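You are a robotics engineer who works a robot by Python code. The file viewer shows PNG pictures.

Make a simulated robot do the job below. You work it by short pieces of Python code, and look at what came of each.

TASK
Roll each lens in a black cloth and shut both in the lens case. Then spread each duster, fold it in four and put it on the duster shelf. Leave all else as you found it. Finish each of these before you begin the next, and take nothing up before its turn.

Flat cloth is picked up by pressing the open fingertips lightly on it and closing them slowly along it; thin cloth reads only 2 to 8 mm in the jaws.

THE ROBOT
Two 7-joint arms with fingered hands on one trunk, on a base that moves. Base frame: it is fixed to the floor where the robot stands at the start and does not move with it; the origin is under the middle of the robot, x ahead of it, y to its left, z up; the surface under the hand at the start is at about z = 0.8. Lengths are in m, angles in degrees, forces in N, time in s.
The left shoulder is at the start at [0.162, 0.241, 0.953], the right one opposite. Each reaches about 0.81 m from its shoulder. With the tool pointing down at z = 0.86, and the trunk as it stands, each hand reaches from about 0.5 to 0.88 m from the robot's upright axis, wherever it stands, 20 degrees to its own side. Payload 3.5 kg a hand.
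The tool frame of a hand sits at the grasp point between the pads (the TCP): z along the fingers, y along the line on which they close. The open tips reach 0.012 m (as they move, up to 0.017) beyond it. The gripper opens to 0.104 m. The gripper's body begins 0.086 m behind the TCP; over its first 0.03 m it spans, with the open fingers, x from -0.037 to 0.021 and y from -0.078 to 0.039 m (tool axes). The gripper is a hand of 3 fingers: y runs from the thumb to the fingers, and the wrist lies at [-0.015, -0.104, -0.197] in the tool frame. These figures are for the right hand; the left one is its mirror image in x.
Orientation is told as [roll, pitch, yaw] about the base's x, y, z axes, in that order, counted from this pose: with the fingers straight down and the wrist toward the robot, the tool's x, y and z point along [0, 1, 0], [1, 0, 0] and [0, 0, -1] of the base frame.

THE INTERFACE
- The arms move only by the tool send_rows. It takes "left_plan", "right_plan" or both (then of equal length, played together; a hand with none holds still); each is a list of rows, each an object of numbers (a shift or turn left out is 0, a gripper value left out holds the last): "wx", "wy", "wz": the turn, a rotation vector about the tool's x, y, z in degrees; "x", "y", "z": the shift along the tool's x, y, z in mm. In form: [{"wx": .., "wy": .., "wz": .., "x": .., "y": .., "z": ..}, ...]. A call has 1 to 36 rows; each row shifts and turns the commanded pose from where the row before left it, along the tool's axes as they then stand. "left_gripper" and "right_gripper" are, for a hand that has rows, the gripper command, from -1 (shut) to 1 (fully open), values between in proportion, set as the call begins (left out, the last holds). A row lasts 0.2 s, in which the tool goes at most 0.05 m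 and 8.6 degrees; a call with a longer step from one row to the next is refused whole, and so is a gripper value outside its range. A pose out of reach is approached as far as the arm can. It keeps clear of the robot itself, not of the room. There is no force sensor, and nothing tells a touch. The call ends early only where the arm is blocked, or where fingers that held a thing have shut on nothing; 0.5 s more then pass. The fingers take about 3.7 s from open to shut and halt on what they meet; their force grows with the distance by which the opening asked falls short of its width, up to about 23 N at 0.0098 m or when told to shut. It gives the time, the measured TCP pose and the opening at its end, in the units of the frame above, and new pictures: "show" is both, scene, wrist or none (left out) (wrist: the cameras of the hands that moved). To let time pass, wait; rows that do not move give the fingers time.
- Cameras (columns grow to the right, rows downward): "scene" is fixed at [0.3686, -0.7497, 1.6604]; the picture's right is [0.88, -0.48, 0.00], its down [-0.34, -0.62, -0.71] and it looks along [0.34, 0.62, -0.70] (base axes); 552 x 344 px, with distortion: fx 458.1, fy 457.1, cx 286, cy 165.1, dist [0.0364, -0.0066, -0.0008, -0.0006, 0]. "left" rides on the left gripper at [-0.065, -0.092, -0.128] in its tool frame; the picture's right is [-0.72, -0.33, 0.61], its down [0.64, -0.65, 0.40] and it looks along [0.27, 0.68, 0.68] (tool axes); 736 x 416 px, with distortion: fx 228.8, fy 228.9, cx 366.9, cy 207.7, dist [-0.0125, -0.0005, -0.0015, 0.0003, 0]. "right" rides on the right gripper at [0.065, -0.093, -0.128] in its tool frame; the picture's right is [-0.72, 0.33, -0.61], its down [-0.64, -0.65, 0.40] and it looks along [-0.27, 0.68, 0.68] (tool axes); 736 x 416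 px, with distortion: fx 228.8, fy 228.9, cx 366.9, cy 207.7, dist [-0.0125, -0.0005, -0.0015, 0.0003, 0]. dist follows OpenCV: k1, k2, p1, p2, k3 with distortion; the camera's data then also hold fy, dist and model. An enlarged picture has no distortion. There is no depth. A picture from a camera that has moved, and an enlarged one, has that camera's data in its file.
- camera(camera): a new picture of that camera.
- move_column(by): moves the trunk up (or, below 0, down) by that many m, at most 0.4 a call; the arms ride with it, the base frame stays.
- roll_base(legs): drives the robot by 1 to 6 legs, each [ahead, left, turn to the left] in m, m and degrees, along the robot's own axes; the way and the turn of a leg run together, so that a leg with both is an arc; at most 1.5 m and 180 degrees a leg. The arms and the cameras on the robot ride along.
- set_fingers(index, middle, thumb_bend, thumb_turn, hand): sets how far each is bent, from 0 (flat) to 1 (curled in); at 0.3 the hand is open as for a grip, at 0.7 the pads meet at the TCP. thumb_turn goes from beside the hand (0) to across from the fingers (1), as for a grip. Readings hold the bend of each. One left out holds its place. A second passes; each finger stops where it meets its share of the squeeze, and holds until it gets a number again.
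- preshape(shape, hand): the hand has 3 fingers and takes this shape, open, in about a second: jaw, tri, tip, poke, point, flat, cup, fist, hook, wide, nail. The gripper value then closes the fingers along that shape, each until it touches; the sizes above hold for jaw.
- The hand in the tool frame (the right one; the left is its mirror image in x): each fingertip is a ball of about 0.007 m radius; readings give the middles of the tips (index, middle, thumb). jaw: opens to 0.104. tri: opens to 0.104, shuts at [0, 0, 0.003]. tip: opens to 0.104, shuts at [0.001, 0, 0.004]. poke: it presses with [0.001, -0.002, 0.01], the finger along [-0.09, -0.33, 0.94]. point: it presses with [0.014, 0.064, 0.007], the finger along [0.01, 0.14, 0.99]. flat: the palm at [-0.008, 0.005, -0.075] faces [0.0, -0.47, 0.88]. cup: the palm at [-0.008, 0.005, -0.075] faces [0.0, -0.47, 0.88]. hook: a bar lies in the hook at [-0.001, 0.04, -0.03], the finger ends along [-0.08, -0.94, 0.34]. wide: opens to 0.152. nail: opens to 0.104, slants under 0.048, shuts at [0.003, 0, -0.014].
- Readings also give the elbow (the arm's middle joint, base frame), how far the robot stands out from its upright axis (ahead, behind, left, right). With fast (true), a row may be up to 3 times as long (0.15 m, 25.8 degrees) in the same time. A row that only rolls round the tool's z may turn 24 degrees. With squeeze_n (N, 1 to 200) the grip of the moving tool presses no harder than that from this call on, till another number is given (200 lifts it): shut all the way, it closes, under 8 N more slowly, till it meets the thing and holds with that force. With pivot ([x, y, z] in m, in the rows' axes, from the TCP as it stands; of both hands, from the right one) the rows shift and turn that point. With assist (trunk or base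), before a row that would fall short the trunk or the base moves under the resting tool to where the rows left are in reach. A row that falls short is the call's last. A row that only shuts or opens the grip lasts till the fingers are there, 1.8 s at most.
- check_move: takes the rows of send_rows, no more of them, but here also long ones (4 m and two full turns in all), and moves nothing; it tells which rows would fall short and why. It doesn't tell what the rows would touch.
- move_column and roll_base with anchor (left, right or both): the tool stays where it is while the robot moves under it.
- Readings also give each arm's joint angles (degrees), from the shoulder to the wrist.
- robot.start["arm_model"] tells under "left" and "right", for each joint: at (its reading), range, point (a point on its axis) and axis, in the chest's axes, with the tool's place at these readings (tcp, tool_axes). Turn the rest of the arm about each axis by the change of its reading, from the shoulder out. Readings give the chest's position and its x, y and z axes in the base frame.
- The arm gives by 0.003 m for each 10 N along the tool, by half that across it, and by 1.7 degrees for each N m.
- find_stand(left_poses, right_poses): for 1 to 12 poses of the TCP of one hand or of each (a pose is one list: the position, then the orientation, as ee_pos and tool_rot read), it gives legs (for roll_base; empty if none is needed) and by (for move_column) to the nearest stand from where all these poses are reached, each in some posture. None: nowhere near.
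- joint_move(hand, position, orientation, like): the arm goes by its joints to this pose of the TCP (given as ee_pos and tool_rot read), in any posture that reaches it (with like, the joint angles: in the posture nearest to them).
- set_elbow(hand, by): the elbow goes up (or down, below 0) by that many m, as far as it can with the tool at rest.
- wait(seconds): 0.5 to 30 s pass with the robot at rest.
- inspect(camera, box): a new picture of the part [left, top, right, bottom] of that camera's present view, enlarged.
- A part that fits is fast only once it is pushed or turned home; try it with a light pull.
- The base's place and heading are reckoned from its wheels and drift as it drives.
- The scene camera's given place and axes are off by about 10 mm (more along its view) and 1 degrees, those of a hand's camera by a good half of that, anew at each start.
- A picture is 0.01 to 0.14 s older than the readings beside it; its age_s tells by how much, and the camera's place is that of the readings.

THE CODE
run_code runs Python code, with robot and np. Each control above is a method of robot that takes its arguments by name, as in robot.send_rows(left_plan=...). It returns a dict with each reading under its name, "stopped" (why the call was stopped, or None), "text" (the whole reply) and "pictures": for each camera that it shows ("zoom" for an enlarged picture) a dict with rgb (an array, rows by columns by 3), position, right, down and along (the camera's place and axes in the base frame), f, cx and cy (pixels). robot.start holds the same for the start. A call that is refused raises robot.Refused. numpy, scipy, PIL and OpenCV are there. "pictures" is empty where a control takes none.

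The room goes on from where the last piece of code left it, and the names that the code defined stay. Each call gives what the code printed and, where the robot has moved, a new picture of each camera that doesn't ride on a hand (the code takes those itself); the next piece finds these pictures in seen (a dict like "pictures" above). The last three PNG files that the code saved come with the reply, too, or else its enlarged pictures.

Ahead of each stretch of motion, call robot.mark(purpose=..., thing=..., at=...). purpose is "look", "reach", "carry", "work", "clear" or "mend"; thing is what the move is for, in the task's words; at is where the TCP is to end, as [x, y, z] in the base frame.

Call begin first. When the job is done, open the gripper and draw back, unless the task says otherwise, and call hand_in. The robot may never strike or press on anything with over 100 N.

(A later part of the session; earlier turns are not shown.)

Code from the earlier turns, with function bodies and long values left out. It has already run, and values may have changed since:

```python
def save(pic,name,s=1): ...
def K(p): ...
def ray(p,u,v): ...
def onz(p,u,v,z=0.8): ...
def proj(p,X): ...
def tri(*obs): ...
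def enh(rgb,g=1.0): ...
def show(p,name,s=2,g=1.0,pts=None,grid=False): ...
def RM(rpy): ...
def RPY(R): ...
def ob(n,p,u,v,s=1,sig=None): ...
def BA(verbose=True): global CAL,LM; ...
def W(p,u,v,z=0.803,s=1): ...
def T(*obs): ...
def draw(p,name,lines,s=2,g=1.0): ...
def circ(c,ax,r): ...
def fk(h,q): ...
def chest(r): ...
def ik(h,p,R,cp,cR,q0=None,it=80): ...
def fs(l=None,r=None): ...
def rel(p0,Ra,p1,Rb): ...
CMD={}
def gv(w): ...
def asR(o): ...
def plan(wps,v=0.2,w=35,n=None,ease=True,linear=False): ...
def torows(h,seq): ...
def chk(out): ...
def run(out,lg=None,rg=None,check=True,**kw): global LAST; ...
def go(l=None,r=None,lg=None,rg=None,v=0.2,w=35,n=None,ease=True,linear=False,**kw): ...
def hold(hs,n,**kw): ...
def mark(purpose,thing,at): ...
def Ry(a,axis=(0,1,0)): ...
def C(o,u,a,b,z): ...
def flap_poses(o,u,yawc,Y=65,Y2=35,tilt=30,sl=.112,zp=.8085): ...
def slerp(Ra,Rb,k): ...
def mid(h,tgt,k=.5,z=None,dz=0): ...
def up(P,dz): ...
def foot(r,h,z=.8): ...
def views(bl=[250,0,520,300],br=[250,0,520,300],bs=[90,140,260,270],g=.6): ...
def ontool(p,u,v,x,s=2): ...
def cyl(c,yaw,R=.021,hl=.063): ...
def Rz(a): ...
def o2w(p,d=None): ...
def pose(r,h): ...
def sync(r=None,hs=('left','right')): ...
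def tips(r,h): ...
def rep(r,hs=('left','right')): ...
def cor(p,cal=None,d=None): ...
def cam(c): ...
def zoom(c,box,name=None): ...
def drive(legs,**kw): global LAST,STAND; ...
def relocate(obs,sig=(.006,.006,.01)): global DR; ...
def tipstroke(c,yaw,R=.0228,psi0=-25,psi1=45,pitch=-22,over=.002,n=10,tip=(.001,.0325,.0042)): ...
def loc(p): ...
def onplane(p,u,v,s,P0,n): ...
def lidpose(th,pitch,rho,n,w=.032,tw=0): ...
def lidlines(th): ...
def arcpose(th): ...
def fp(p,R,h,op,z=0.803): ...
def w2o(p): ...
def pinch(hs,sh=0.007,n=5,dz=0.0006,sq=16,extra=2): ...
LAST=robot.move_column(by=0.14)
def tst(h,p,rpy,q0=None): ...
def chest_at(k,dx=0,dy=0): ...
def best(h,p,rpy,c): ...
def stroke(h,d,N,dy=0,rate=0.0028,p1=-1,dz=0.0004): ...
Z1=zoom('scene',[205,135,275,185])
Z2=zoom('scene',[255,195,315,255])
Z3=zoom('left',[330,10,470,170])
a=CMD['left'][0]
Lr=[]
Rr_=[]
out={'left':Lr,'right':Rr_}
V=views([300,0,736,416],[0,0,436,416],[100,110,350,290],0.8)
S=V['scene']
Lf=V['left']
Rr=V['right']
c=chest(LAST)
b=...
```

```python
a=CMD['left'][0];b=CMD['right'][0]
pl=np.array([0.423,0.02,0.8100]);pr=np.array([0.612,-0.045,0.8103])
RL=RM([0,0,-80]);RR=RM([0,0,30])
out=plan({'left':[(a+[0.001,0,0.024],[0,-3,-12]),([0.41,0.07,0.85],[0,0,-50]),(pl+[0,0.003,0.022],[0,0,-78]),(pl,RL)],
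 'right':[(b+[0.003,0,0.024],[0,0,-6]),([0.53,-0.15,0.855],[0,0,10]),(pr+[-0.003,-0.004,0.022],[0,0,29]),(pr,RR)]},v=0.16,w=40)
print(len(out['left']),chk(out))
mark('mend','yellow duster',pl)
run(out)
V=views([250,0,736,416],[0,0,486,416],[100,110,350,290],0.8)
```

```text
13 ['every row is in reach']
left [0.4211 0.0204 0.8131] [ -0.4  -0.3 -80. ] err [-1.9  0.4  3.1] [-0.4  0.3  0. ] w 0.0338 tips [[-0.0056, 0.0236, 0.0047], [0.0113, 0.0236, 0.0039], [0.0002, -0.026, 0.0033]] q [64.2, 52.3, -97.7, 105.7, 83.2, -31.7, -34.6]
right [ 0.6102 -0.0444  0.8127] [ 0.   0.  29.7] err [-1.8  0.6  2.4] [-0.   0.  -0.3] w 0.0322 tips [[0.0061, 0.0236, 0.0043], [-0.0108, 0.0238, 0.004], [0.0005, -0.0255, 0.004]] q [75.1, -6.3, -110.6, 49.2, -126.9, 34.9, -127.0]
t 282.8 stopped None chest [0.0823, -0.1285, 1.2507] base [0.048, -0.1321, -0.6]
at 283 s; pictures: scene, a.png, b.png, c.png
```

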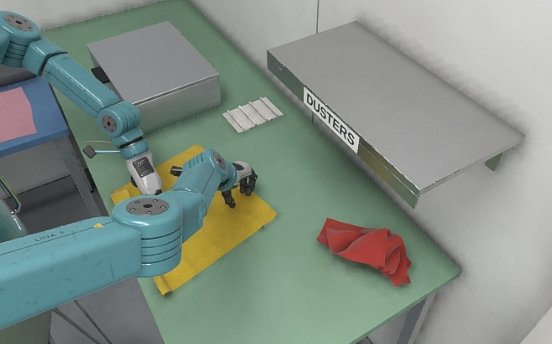

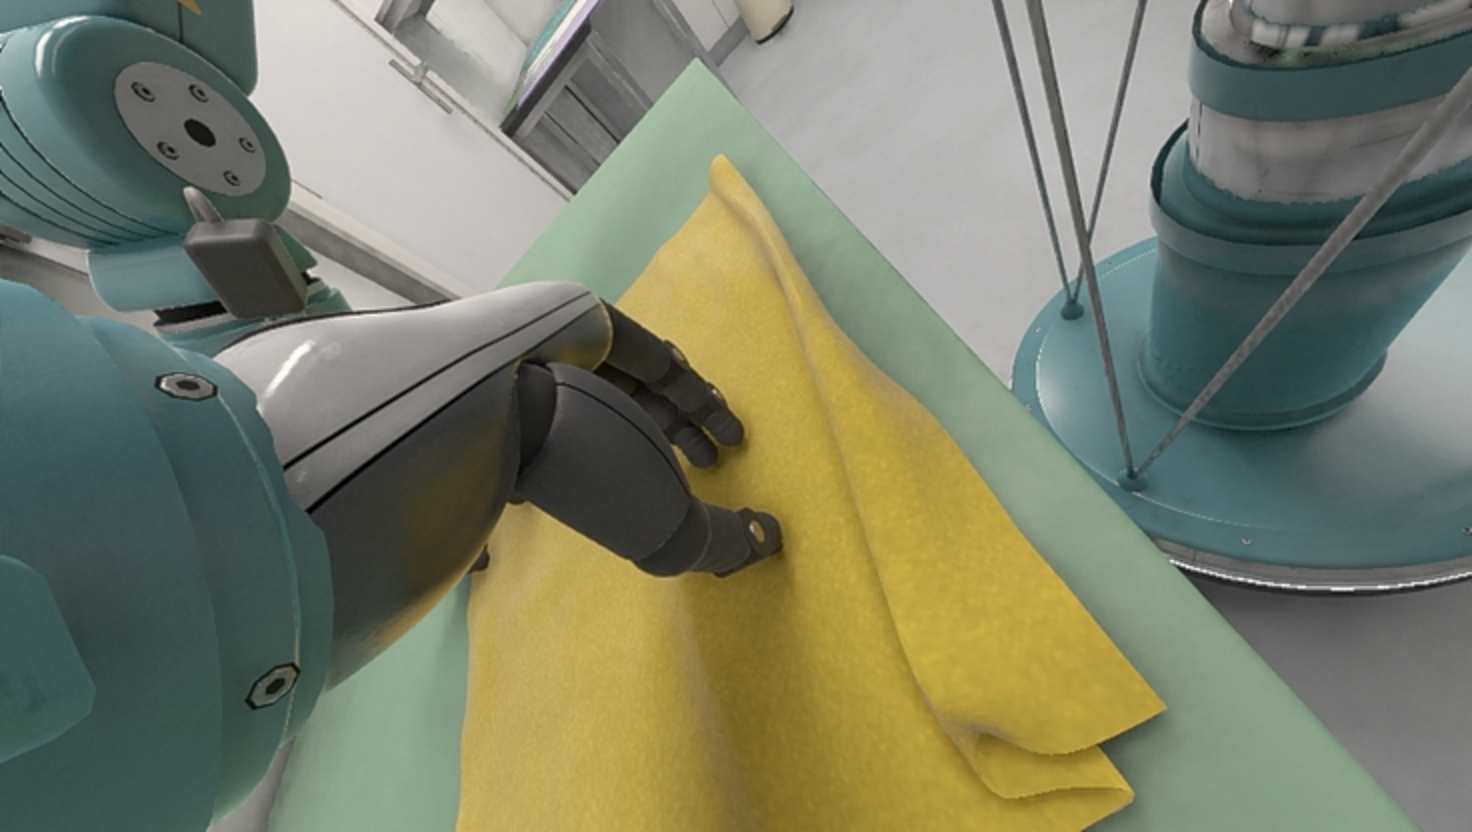

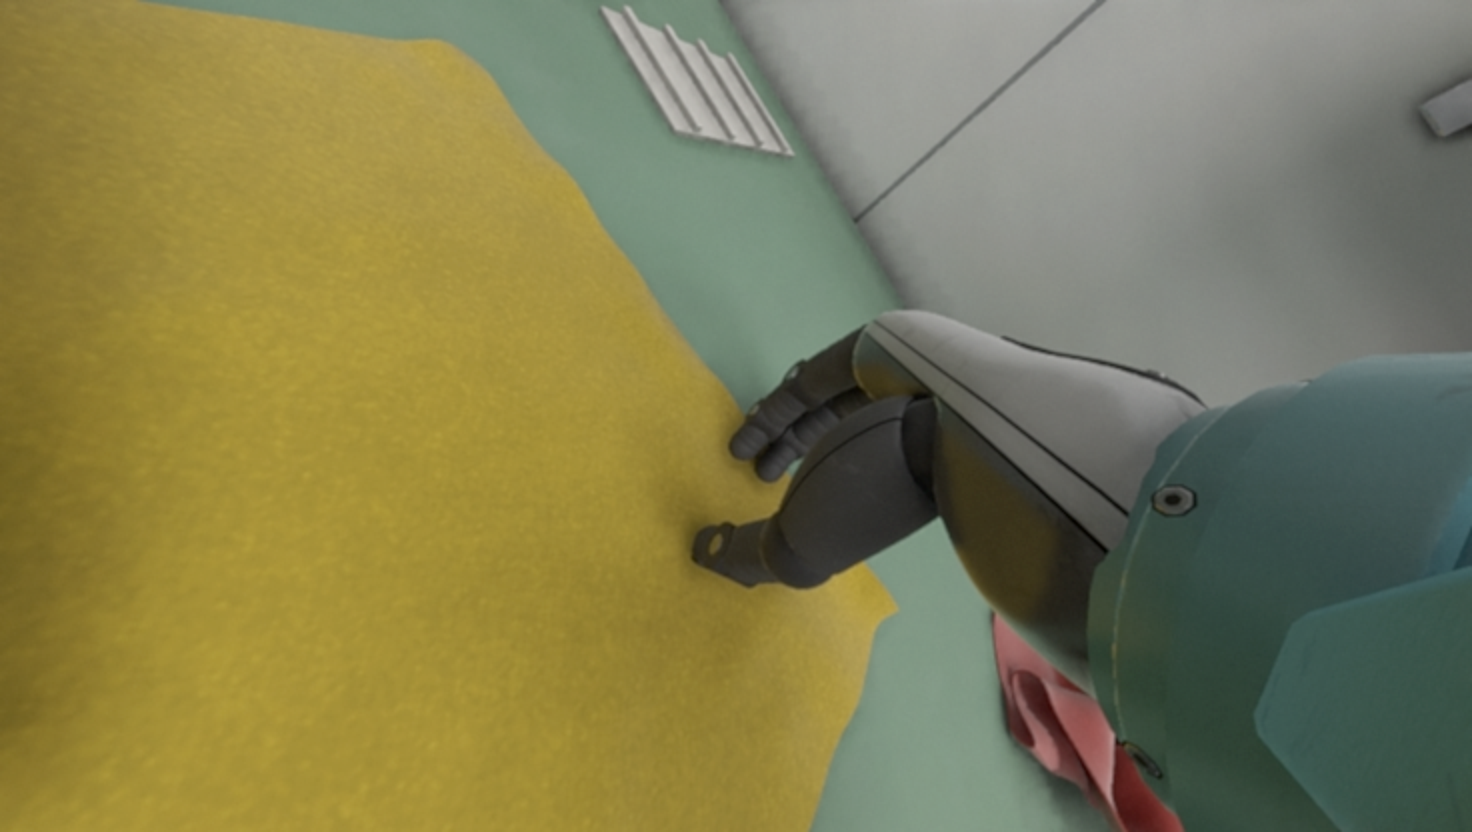

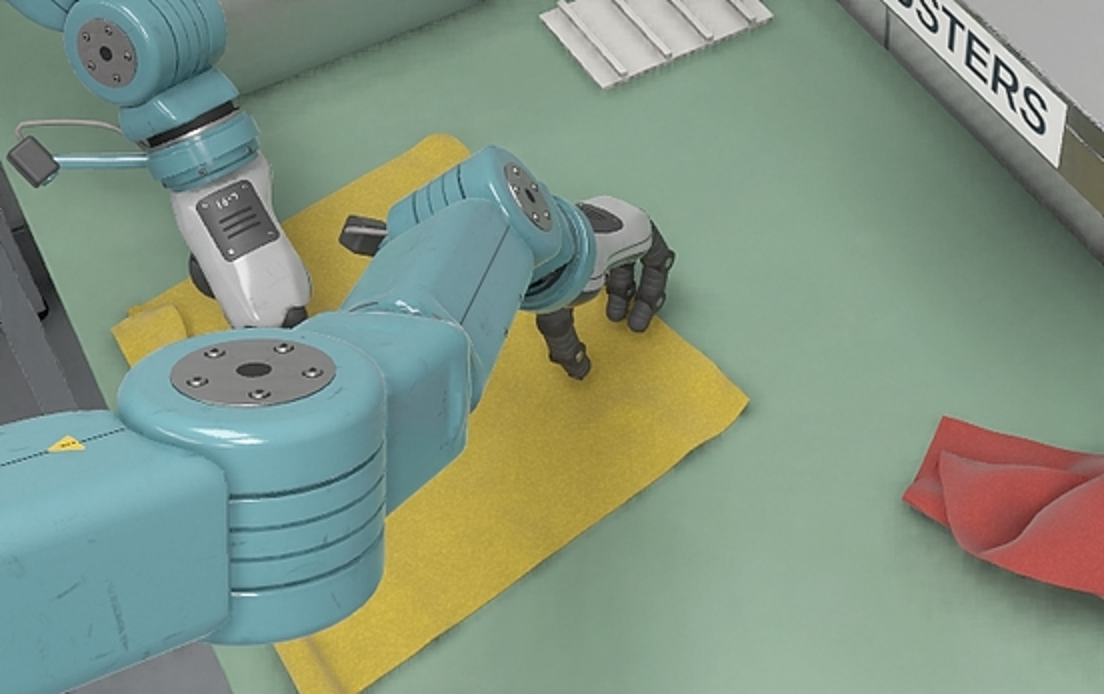

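```python
d=np.array([-0.078,0,0])
mark('mend','yellow duster',pl+d)
go(l=[(pl+d,RL)],r=[(pr+d+[0,0,-0.0003],RR)],v=0.10)
V=views([250,0,736,416],[0,0,486,416],[60,130,310,344],0.8)
```

```text
left [0.3434 0.0208 0.813 ] [ -0.4  -0.2 -79.9] err [-1.6  0.8  3. ] [-0.3  0.4  0.1] w 0.0341 tips [[-0.0056, 0.0236, 0.0047], [0.0113, 0.0236, 0.0039], [0.0001, -0.025, 0.003]] q [57.1, 59.5, -98.3, 120.6, 60.9, -30.5, -16.7]
right [ 0.5327 -0.0443  0.8122] [ 0.  -0.2 29.7] err [-1.3  0.7  2.2] [ 0.1 -0.2 -0.3] w 0.0347 tips [[0.0061, 0.0236, 0.0043], [-0.0108, 0.0238, 0.004], [0.0003, -0.0244, 0.0027]] q [71.6, 2.6, -106.2, 75.3, -148.0, 49.5, -109.2]
t 284.5 stopped None chest [0.0826, -0.1285, 1.2512] base [0.048, -0.1321, -0.6]
at 285 s; pictures: scene, a.png, b.png, c.png
```

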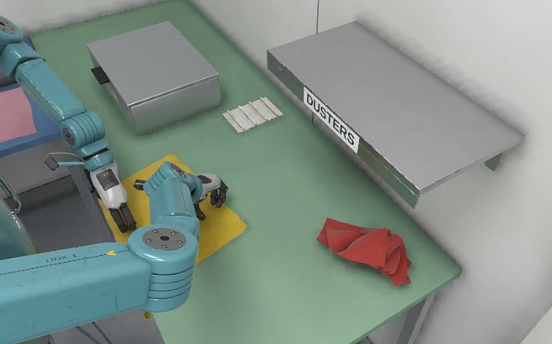

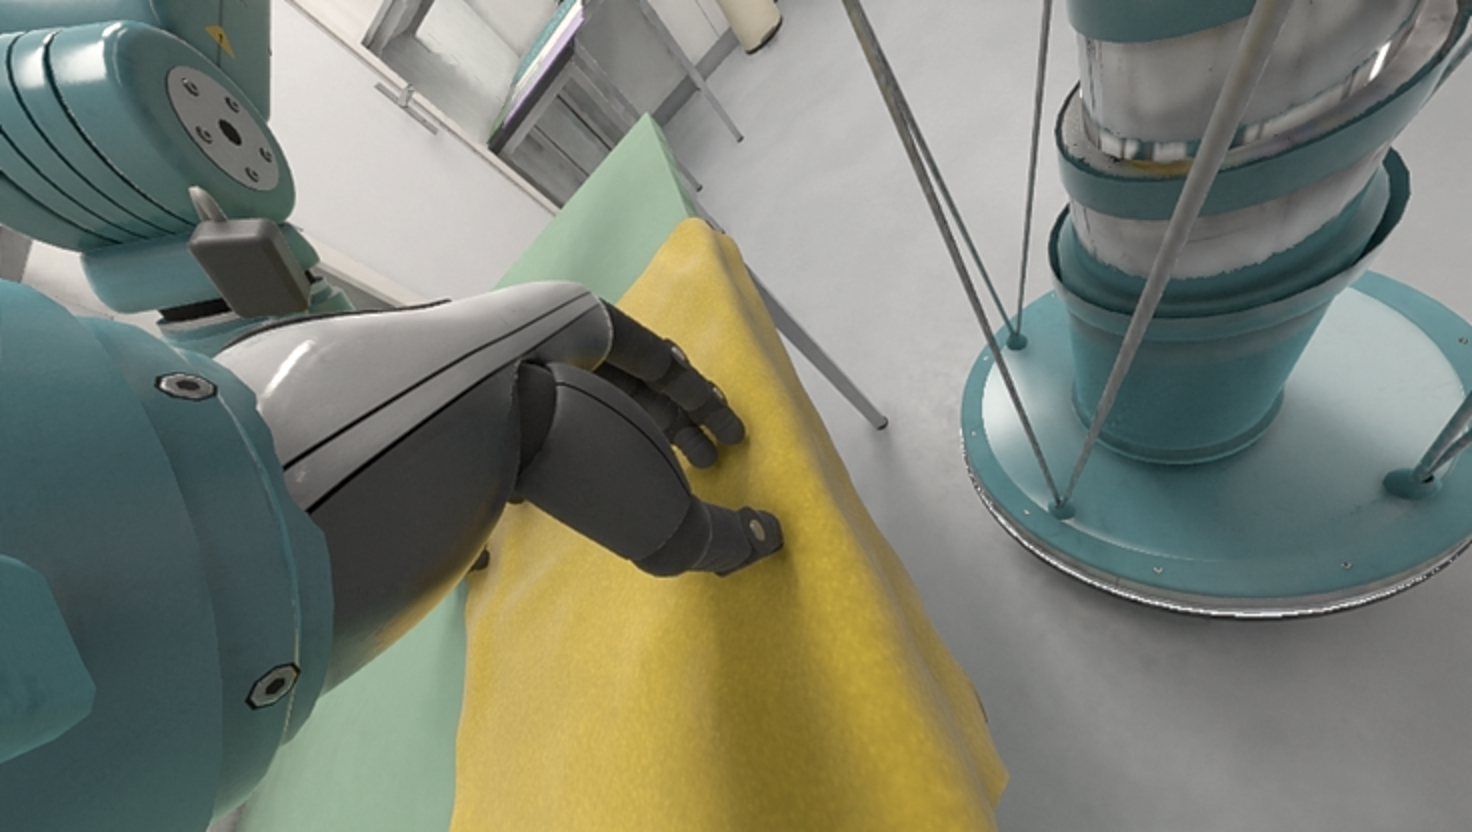

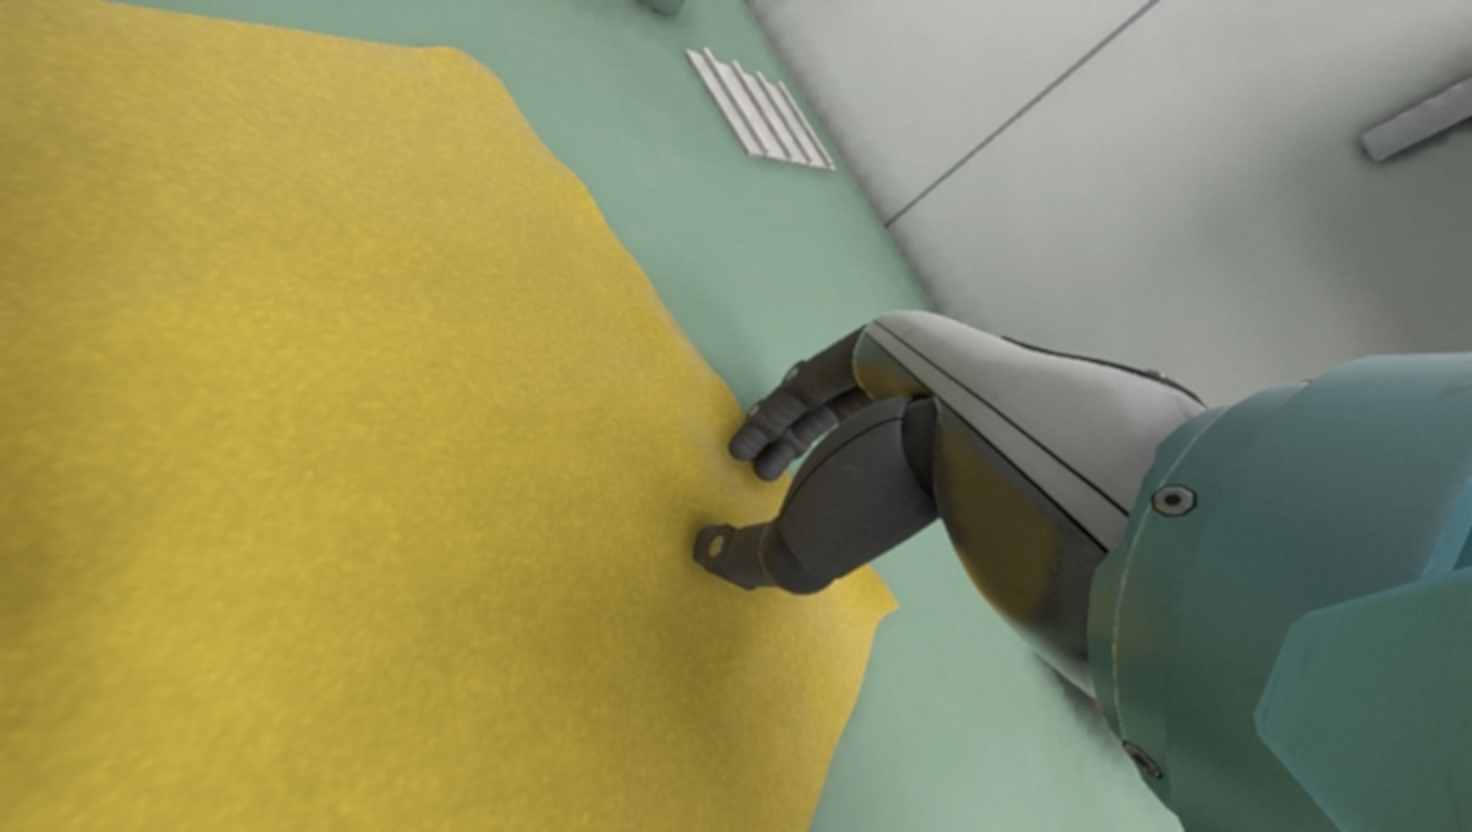

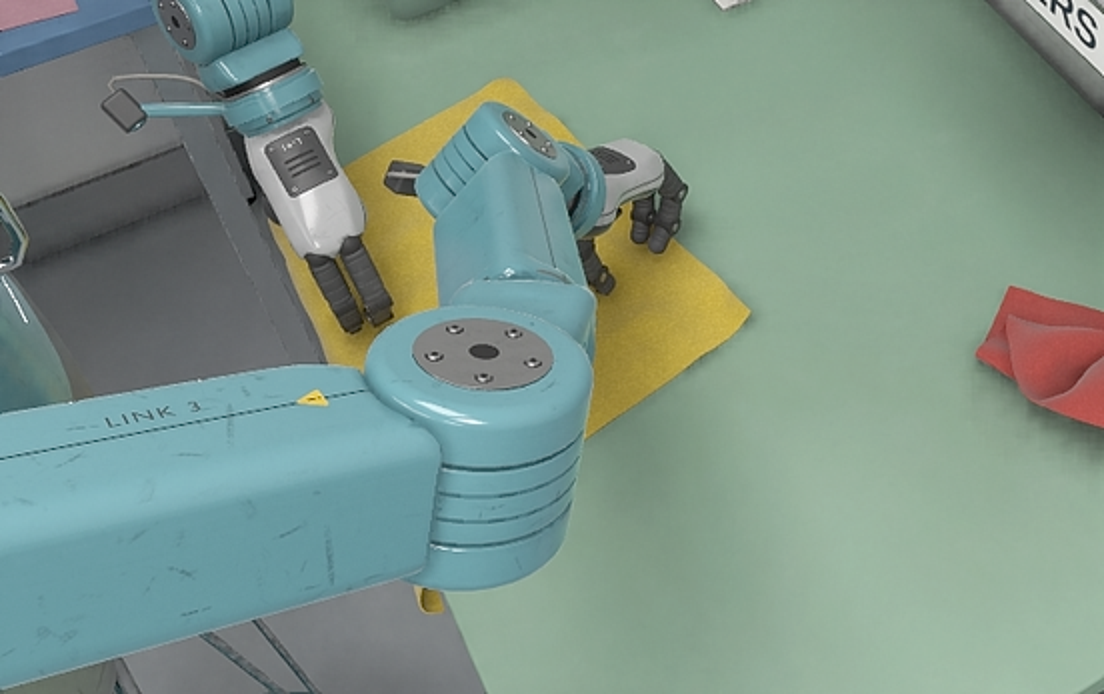

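```python
a=CMD['left'][0];b=CMD['right'][0]
def xf(p,ang,dst,src=np.array([0.559,0.03,0])): return Rz(np.radians(ang))@(np.array(p)-src)+np.array([dst[0],dst[1],0])
wl=[(xf(a,0,(0.62,0.02)),RM([0,0,-80])),(xf(a,-4,(0.70,-0.03)),RM([0,0,-84]))]
wr=[(xf(b,0,(0.62,0.02)),RM([0,0,29])),(xf(b,-4,(0.70,-0.03)),RM([0,0,24]))]
out=plan({'left':wl,'right':wr},v=0.10);print(wl[-1][0],wr[-1][0],chk(out))
mark('work','yellow duster',wr[-1][0])
run(out)
V=views([250,0,736,416],[0,0,486,416],[100,110,350,310],0.8)
```

```text
[ 0.4858 -0.025   0.81  ] [ 0.6698 -0.1031  0.81  ] ['every row is in reach']
left [ 0.4834 -0.0243  0.813 ] [ -0.4  -0.2 -84.2] err [-2.4  0.7  3. ] [-0.2  0.4 -0.2] w 0.0341 tips [[-0.0048, 0.0242, 0.0038], [0.0113, 0.0236, 0.0039], [0.0001, -0.025, 0.003]] q [66.7, 38.8, -94.5, 89.0, 95.3, -37.9, -46.6]
right [ 0.6679 -0.1028  0.8119] [ 0.   0.3 24.1] err [-1.9  0.3  1.9] [-0.1  0.3  0.1] w 0.0298 tips [[0.0051, 0.021, 0.0025], [-0.0108, 0.0202, 0.0031], [0.0003, -0.0205, 0.0029]] q [70.0, -5.6, -94.2, 33.6, -123.1, 34.6, -148.4]
t 289.9 stopped None chest [0.0825, -0.1284, 1.25] base [0.048, -0.1321, -0.6]
at 290 s; pictures: scene, a.png, b.png, c.png
```

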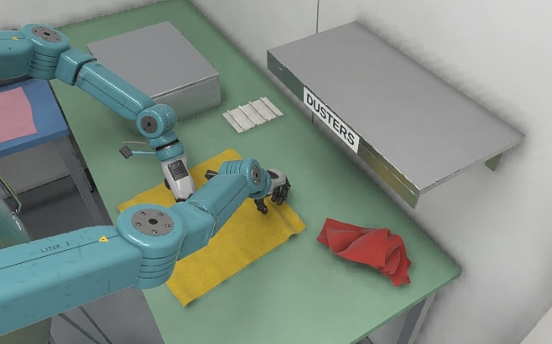

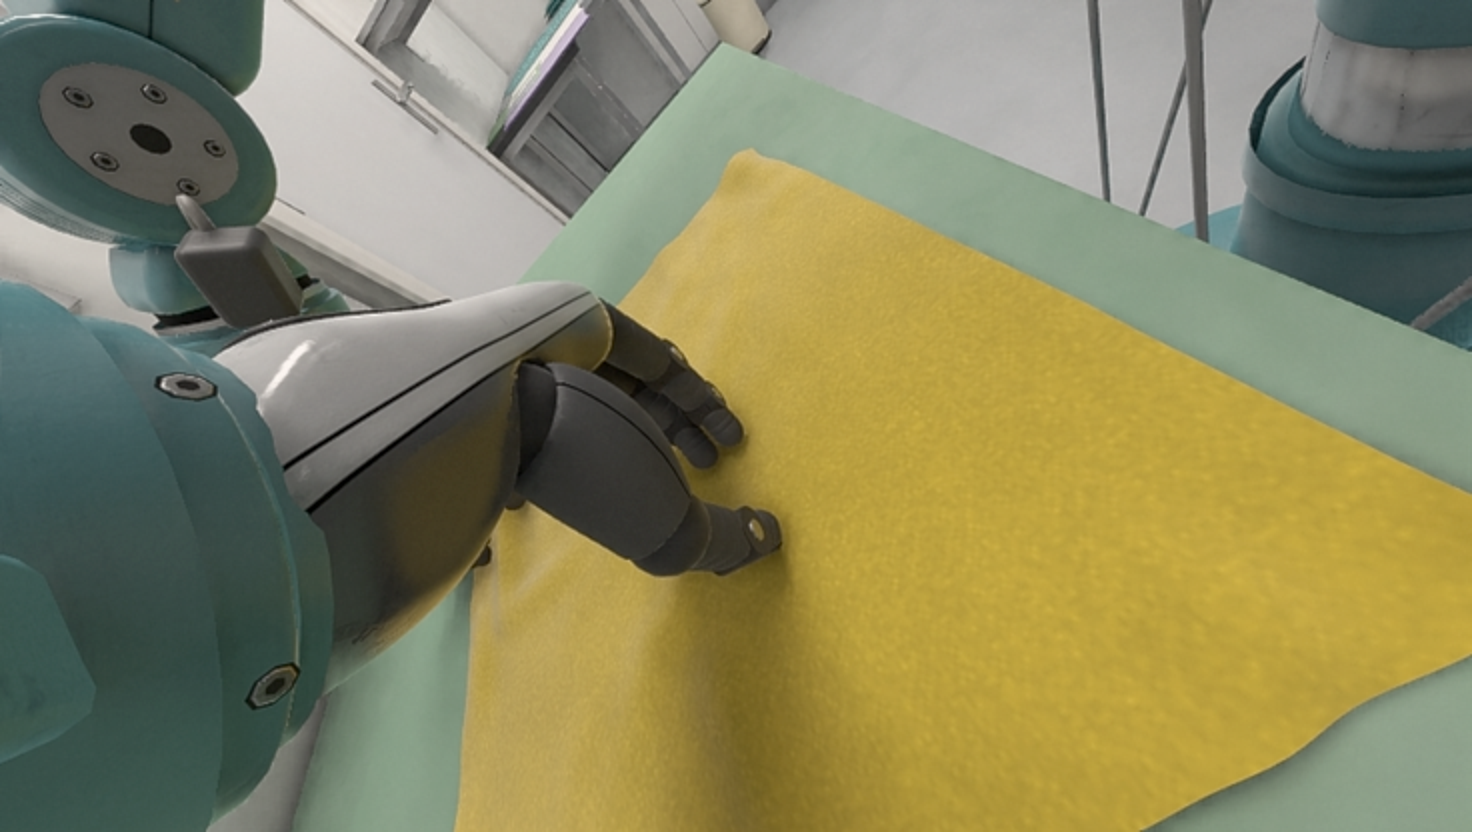

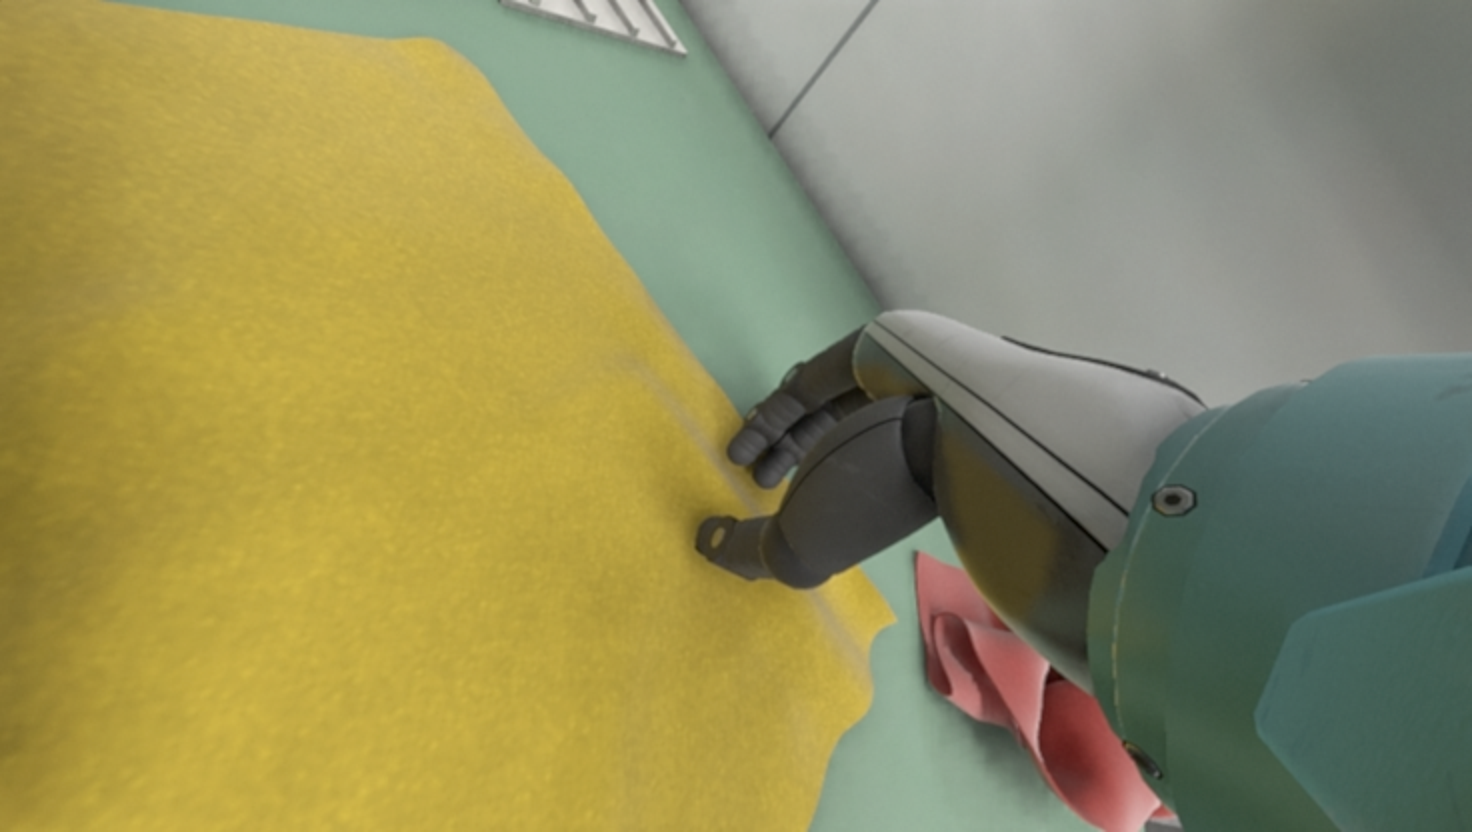

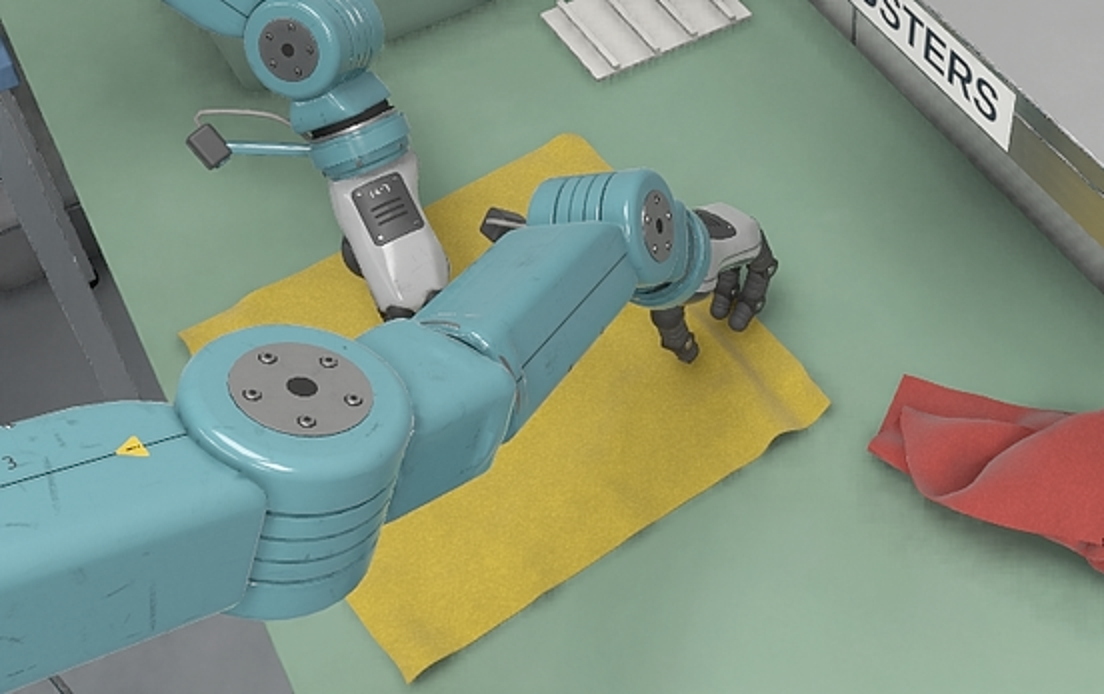

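```python
S=V['scene']
NL=W(S,177,333,0.802,2);NR=W(S,410,682,0.802,2);FR=W(S,831,404,0.804,2);FL=W(S,576,130,0.804,2)
print(NL,NR,FR,FL)
print([round(np.linalg.norm(a-b),3) for a,b in [(NL,NR),(NR,FR),(FR,FL),(FL,NL)]])
print('FR',T((S,831,404,2),(V['right'],896,620,2)),'FL',T((S,572,133,2),(V['right'],440,40,2)))
for uv in [(530,602),(620,545),(700,492),(300,270),(470,180),(430,197)]: print(uv,W(S,*uv,0.802,2))
```

```text
[0.3476 0.082  0.802 ] [ 0.3994 -0.2466  0.802 ] [ 0.7144 -0.1948  0.804 ] [0.6751 0.1324 0.804 ]
[np.float64(0.333), np.float64(0.319), np.float64(0.33), np.float64(0.331)]
FR (array([ 0.7118, -0.1988,  0.8104]), [0.0, 0.0]) FL (array([0.6724, 0.1449, 0.7938]), [0.0037, 0.0037])
(530, 602) [ 0.4809 -0.2324  0.802 ]
(620, 545) [ 0.5455 -0.223   0.802 ]
(700, 492) [ 0.6068 -0.2126  0.802 ]
(300, 270) [0.4407 0.0973 0.802 ]
(470, 180) [0.5823 0.1232 0.802 ]
(430, 197) [0.5491 0.121  0.802 ]
at 290 s; pictures: none, as the robot has not moved
```

```python
a=CMD['left'][0];b=CMD['right'][0]
pl=np.array([0.516,0.090,0.8092]);pr=np.array([0.559,-0.201,0.8092])
RL=RM([0,0,7]);RR=RM([0,0,9])
out=plan({'left':[(a+[0,0.002,0.025],[0,0,-78]),([0.50,0.04,0.855],[0,0,-40]),(pl+[0,0,0.028],RL)],
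 'right':[(b+[-0.003,0,0.025],[0,0,23]),([0.61,-0.16,0.855],[0,0,15]),(pr+[0,0,0.028],RR)]},v=0.16,w=40)
print(len(out['left']),chk(out))
mark('reach','yellow duster',pr)
run(out,lg=gv(0.037),rg=gv(0.037))
V=views([250,0,736,416],[0,0,486,416],[100,110,350,310],0.8)
draw(V['left'],'a.png',fp(pl,RL,'left',0.036),2,0.8);draw(V['right'],'b.png',fp(pr,RR,'right',0.036),2,0.8)
```

```text
14 ['every row is in reach']
left [0.5146 0.0908 0.8387] [-0.3  0.2  6.9] err [-1.4  0.8  1.5] [-0.3  0.2 -0.1] w 0.0381 tips [[-0.0059, 0.026, 0.0044], [0.0106, 0.026, 0.0037], [-0.0007, -0.0269, 0.0026]] q [50.9, 49.8, -77.8, 111.9, 18.8, -69.0, 79.1]
right [ 0.5571 -0.2008  0.8379] [0.1 0.1 8.9] err [-1.9  0.2  0.7] [ 0.1  0.1 -0.1] w 0.0366 tips [[0.0057, 0.0256, 0.0037], [-0.0116, 0.0251, 0.0038], [0.0003, -0.0257, 0.0027]] q [70.1, 26.4, -97.9, 95.2, -153.2, 62.4, -100.0]
t 293.3 stopped None chest [0.0829, -0.1284, 1.2506] base [0.048, -0.1321, -0.6]
at 293 s; pictures: scene, c.png, a.png, b.png
```

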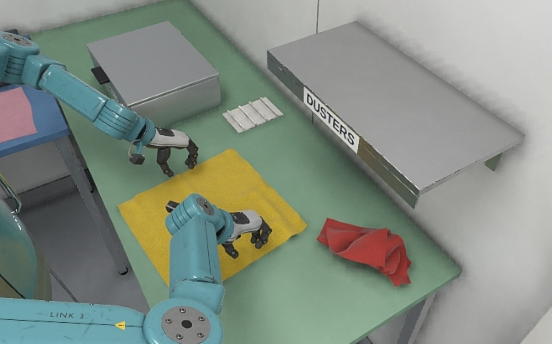

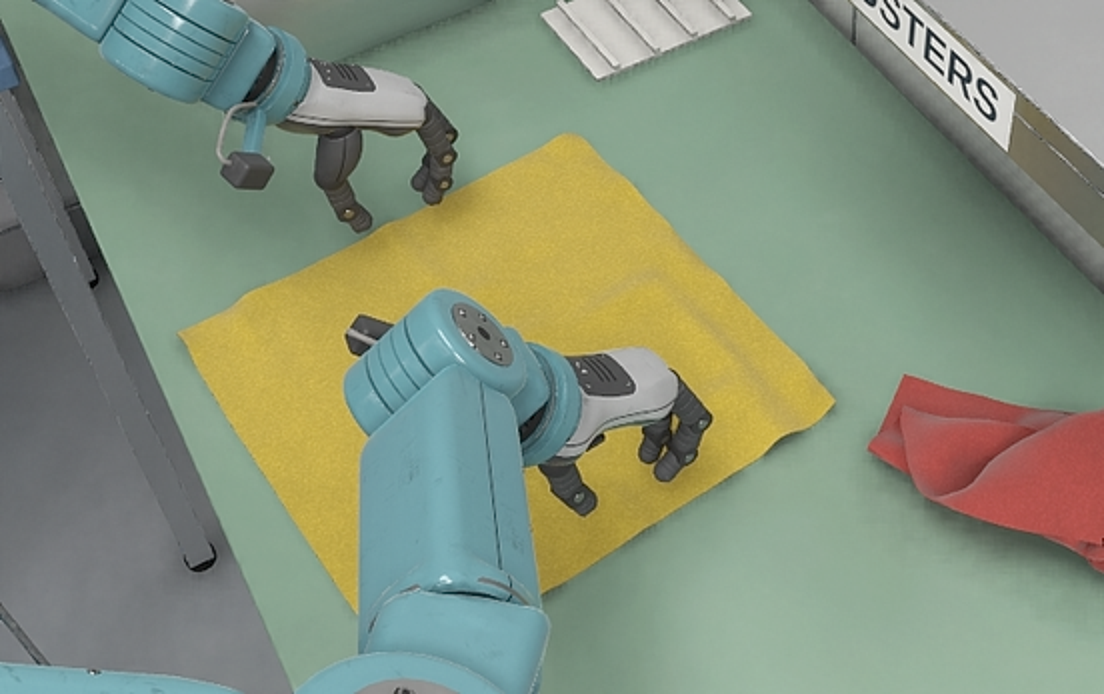

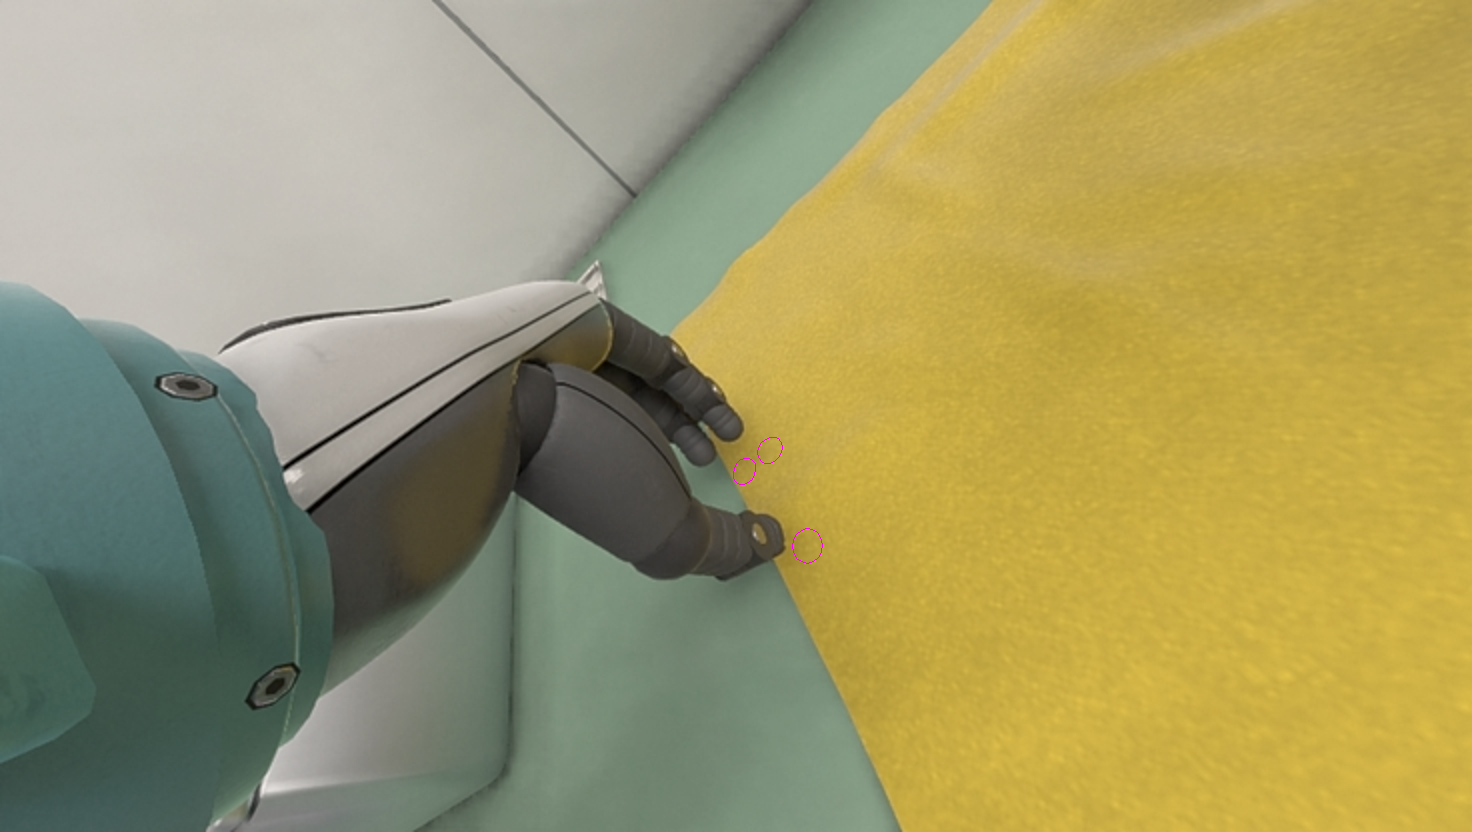

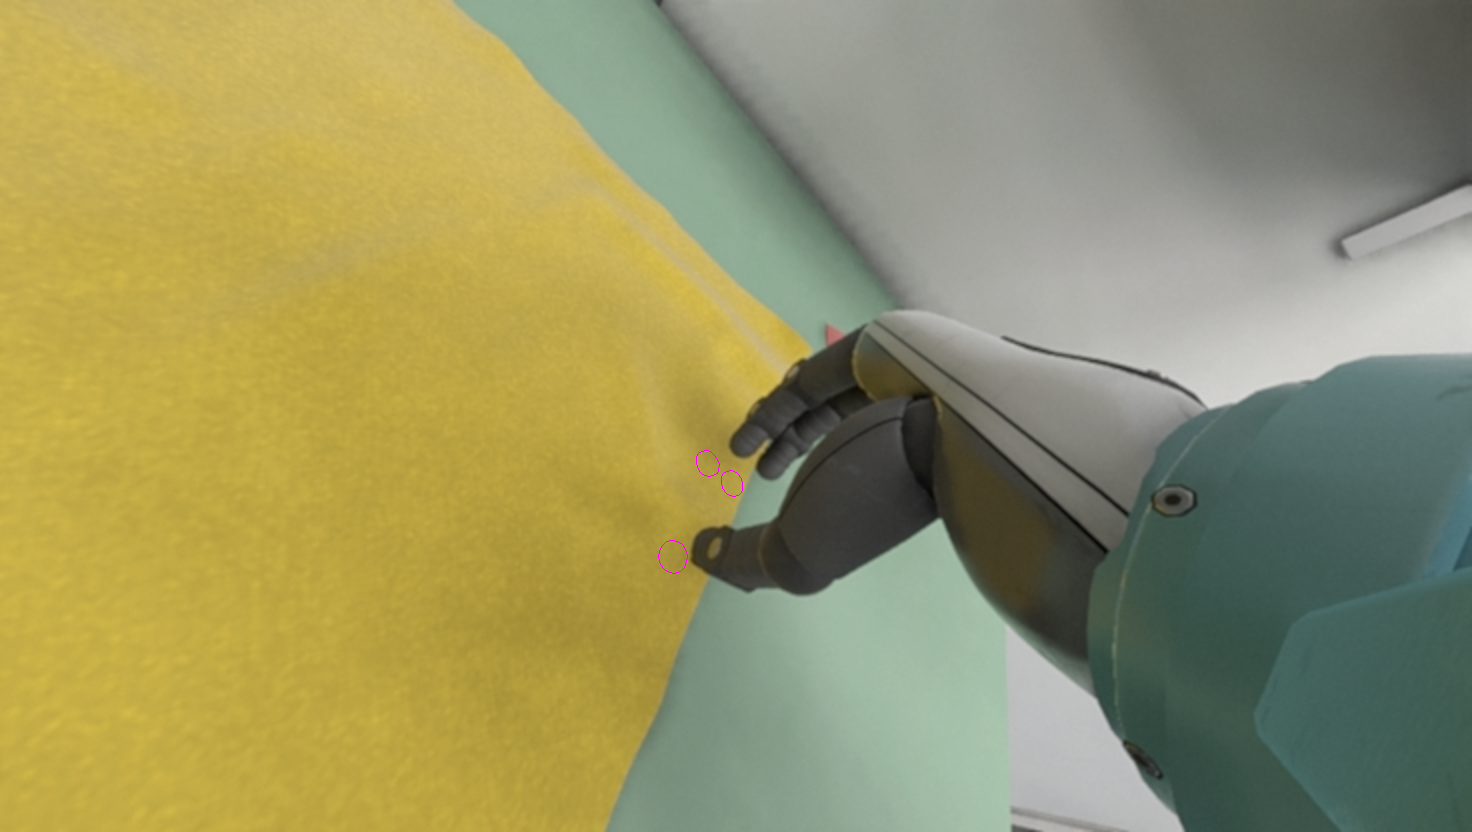

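```python
pl2=pl+[0.001,-0.003,-0.0003];pr2=pr+[0.001,0.0,0.0]
go(l=[(pl2,RL)],r=[(pr2,RR)],n=4)
pinch(['left','right'],0.008,n=7,dz=0.0,extra=2)
V=views([340,190,440,290],[300,190,400,290],[100,110,350,310],0.8)
```

```text
left [0.5157 0.0874 0.8127] [-0.3  0.   6.8] err [-1.3  0.4  3.8] [-0.3 -0.  -0.2] w 0.0384 tips [[-0.0059, 0.026, 0.0044], [0.0104, 0.0248, 0.0043], [-0.0007, -0.0269, 0.0026]] q [48.4, 47.6, -78.4, 107.5, 15.6, -66.0, 80.0]
right [ 0.5588 -0.2003  0.812 ] [ 0.2 -0.1  8.9] err [-1.2  0.7  2.8] [ 0.2 -0.1 -0.1] w 0.0372 tips [[0.0057, 0.0256, 0.0037], [-0.0116, 0.0251, 0.0038], [0.0003, -0.0257, 0.0027]] q [67.6, 24.8, -98.8, 90.6, -155.8, 59.1, -99.2]
t 294.6 stopped None chest [0.0821, -0.1285, 1.2508] base [0.048, -0.1321, -0.6]
left [0.5241 0.0881 0.8134] [-0.3  0.1  6.8] err [-0.9  0.1  4.5] [-0.3  0.1 -0.2] w 0.0 tips [[-0.006, 0.0019, 0.0035], [0.011, 0.0026, 0.0038], [0.0001, -0.0114, 0.0037]] q [49.1, 46.9, -78.0, 105.8, 16.6, -65.3, 78.9]
right [ 0.5661 -0.1993  0.8129] [0.2 0.  8.9] err [-1.8  0.4  3.7] [ 0.2  0.  -0.1] w 0.0 tips [[0.007, -0.0001, 0.0031], [-0.0103, 0.0007, 0.0019], [0.0006, -0.0105, 0.0042]] q [68.0, 24.1, -98.6, 88.8, -154.6, 58.2, -100.3]
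t 296.9 stopped None chest [0.0819, -0.1286, 1.2507] base [0.048, -0.1321, -0.6]
at 298 s; pictures: scene, a.png, b.png, c.png
```

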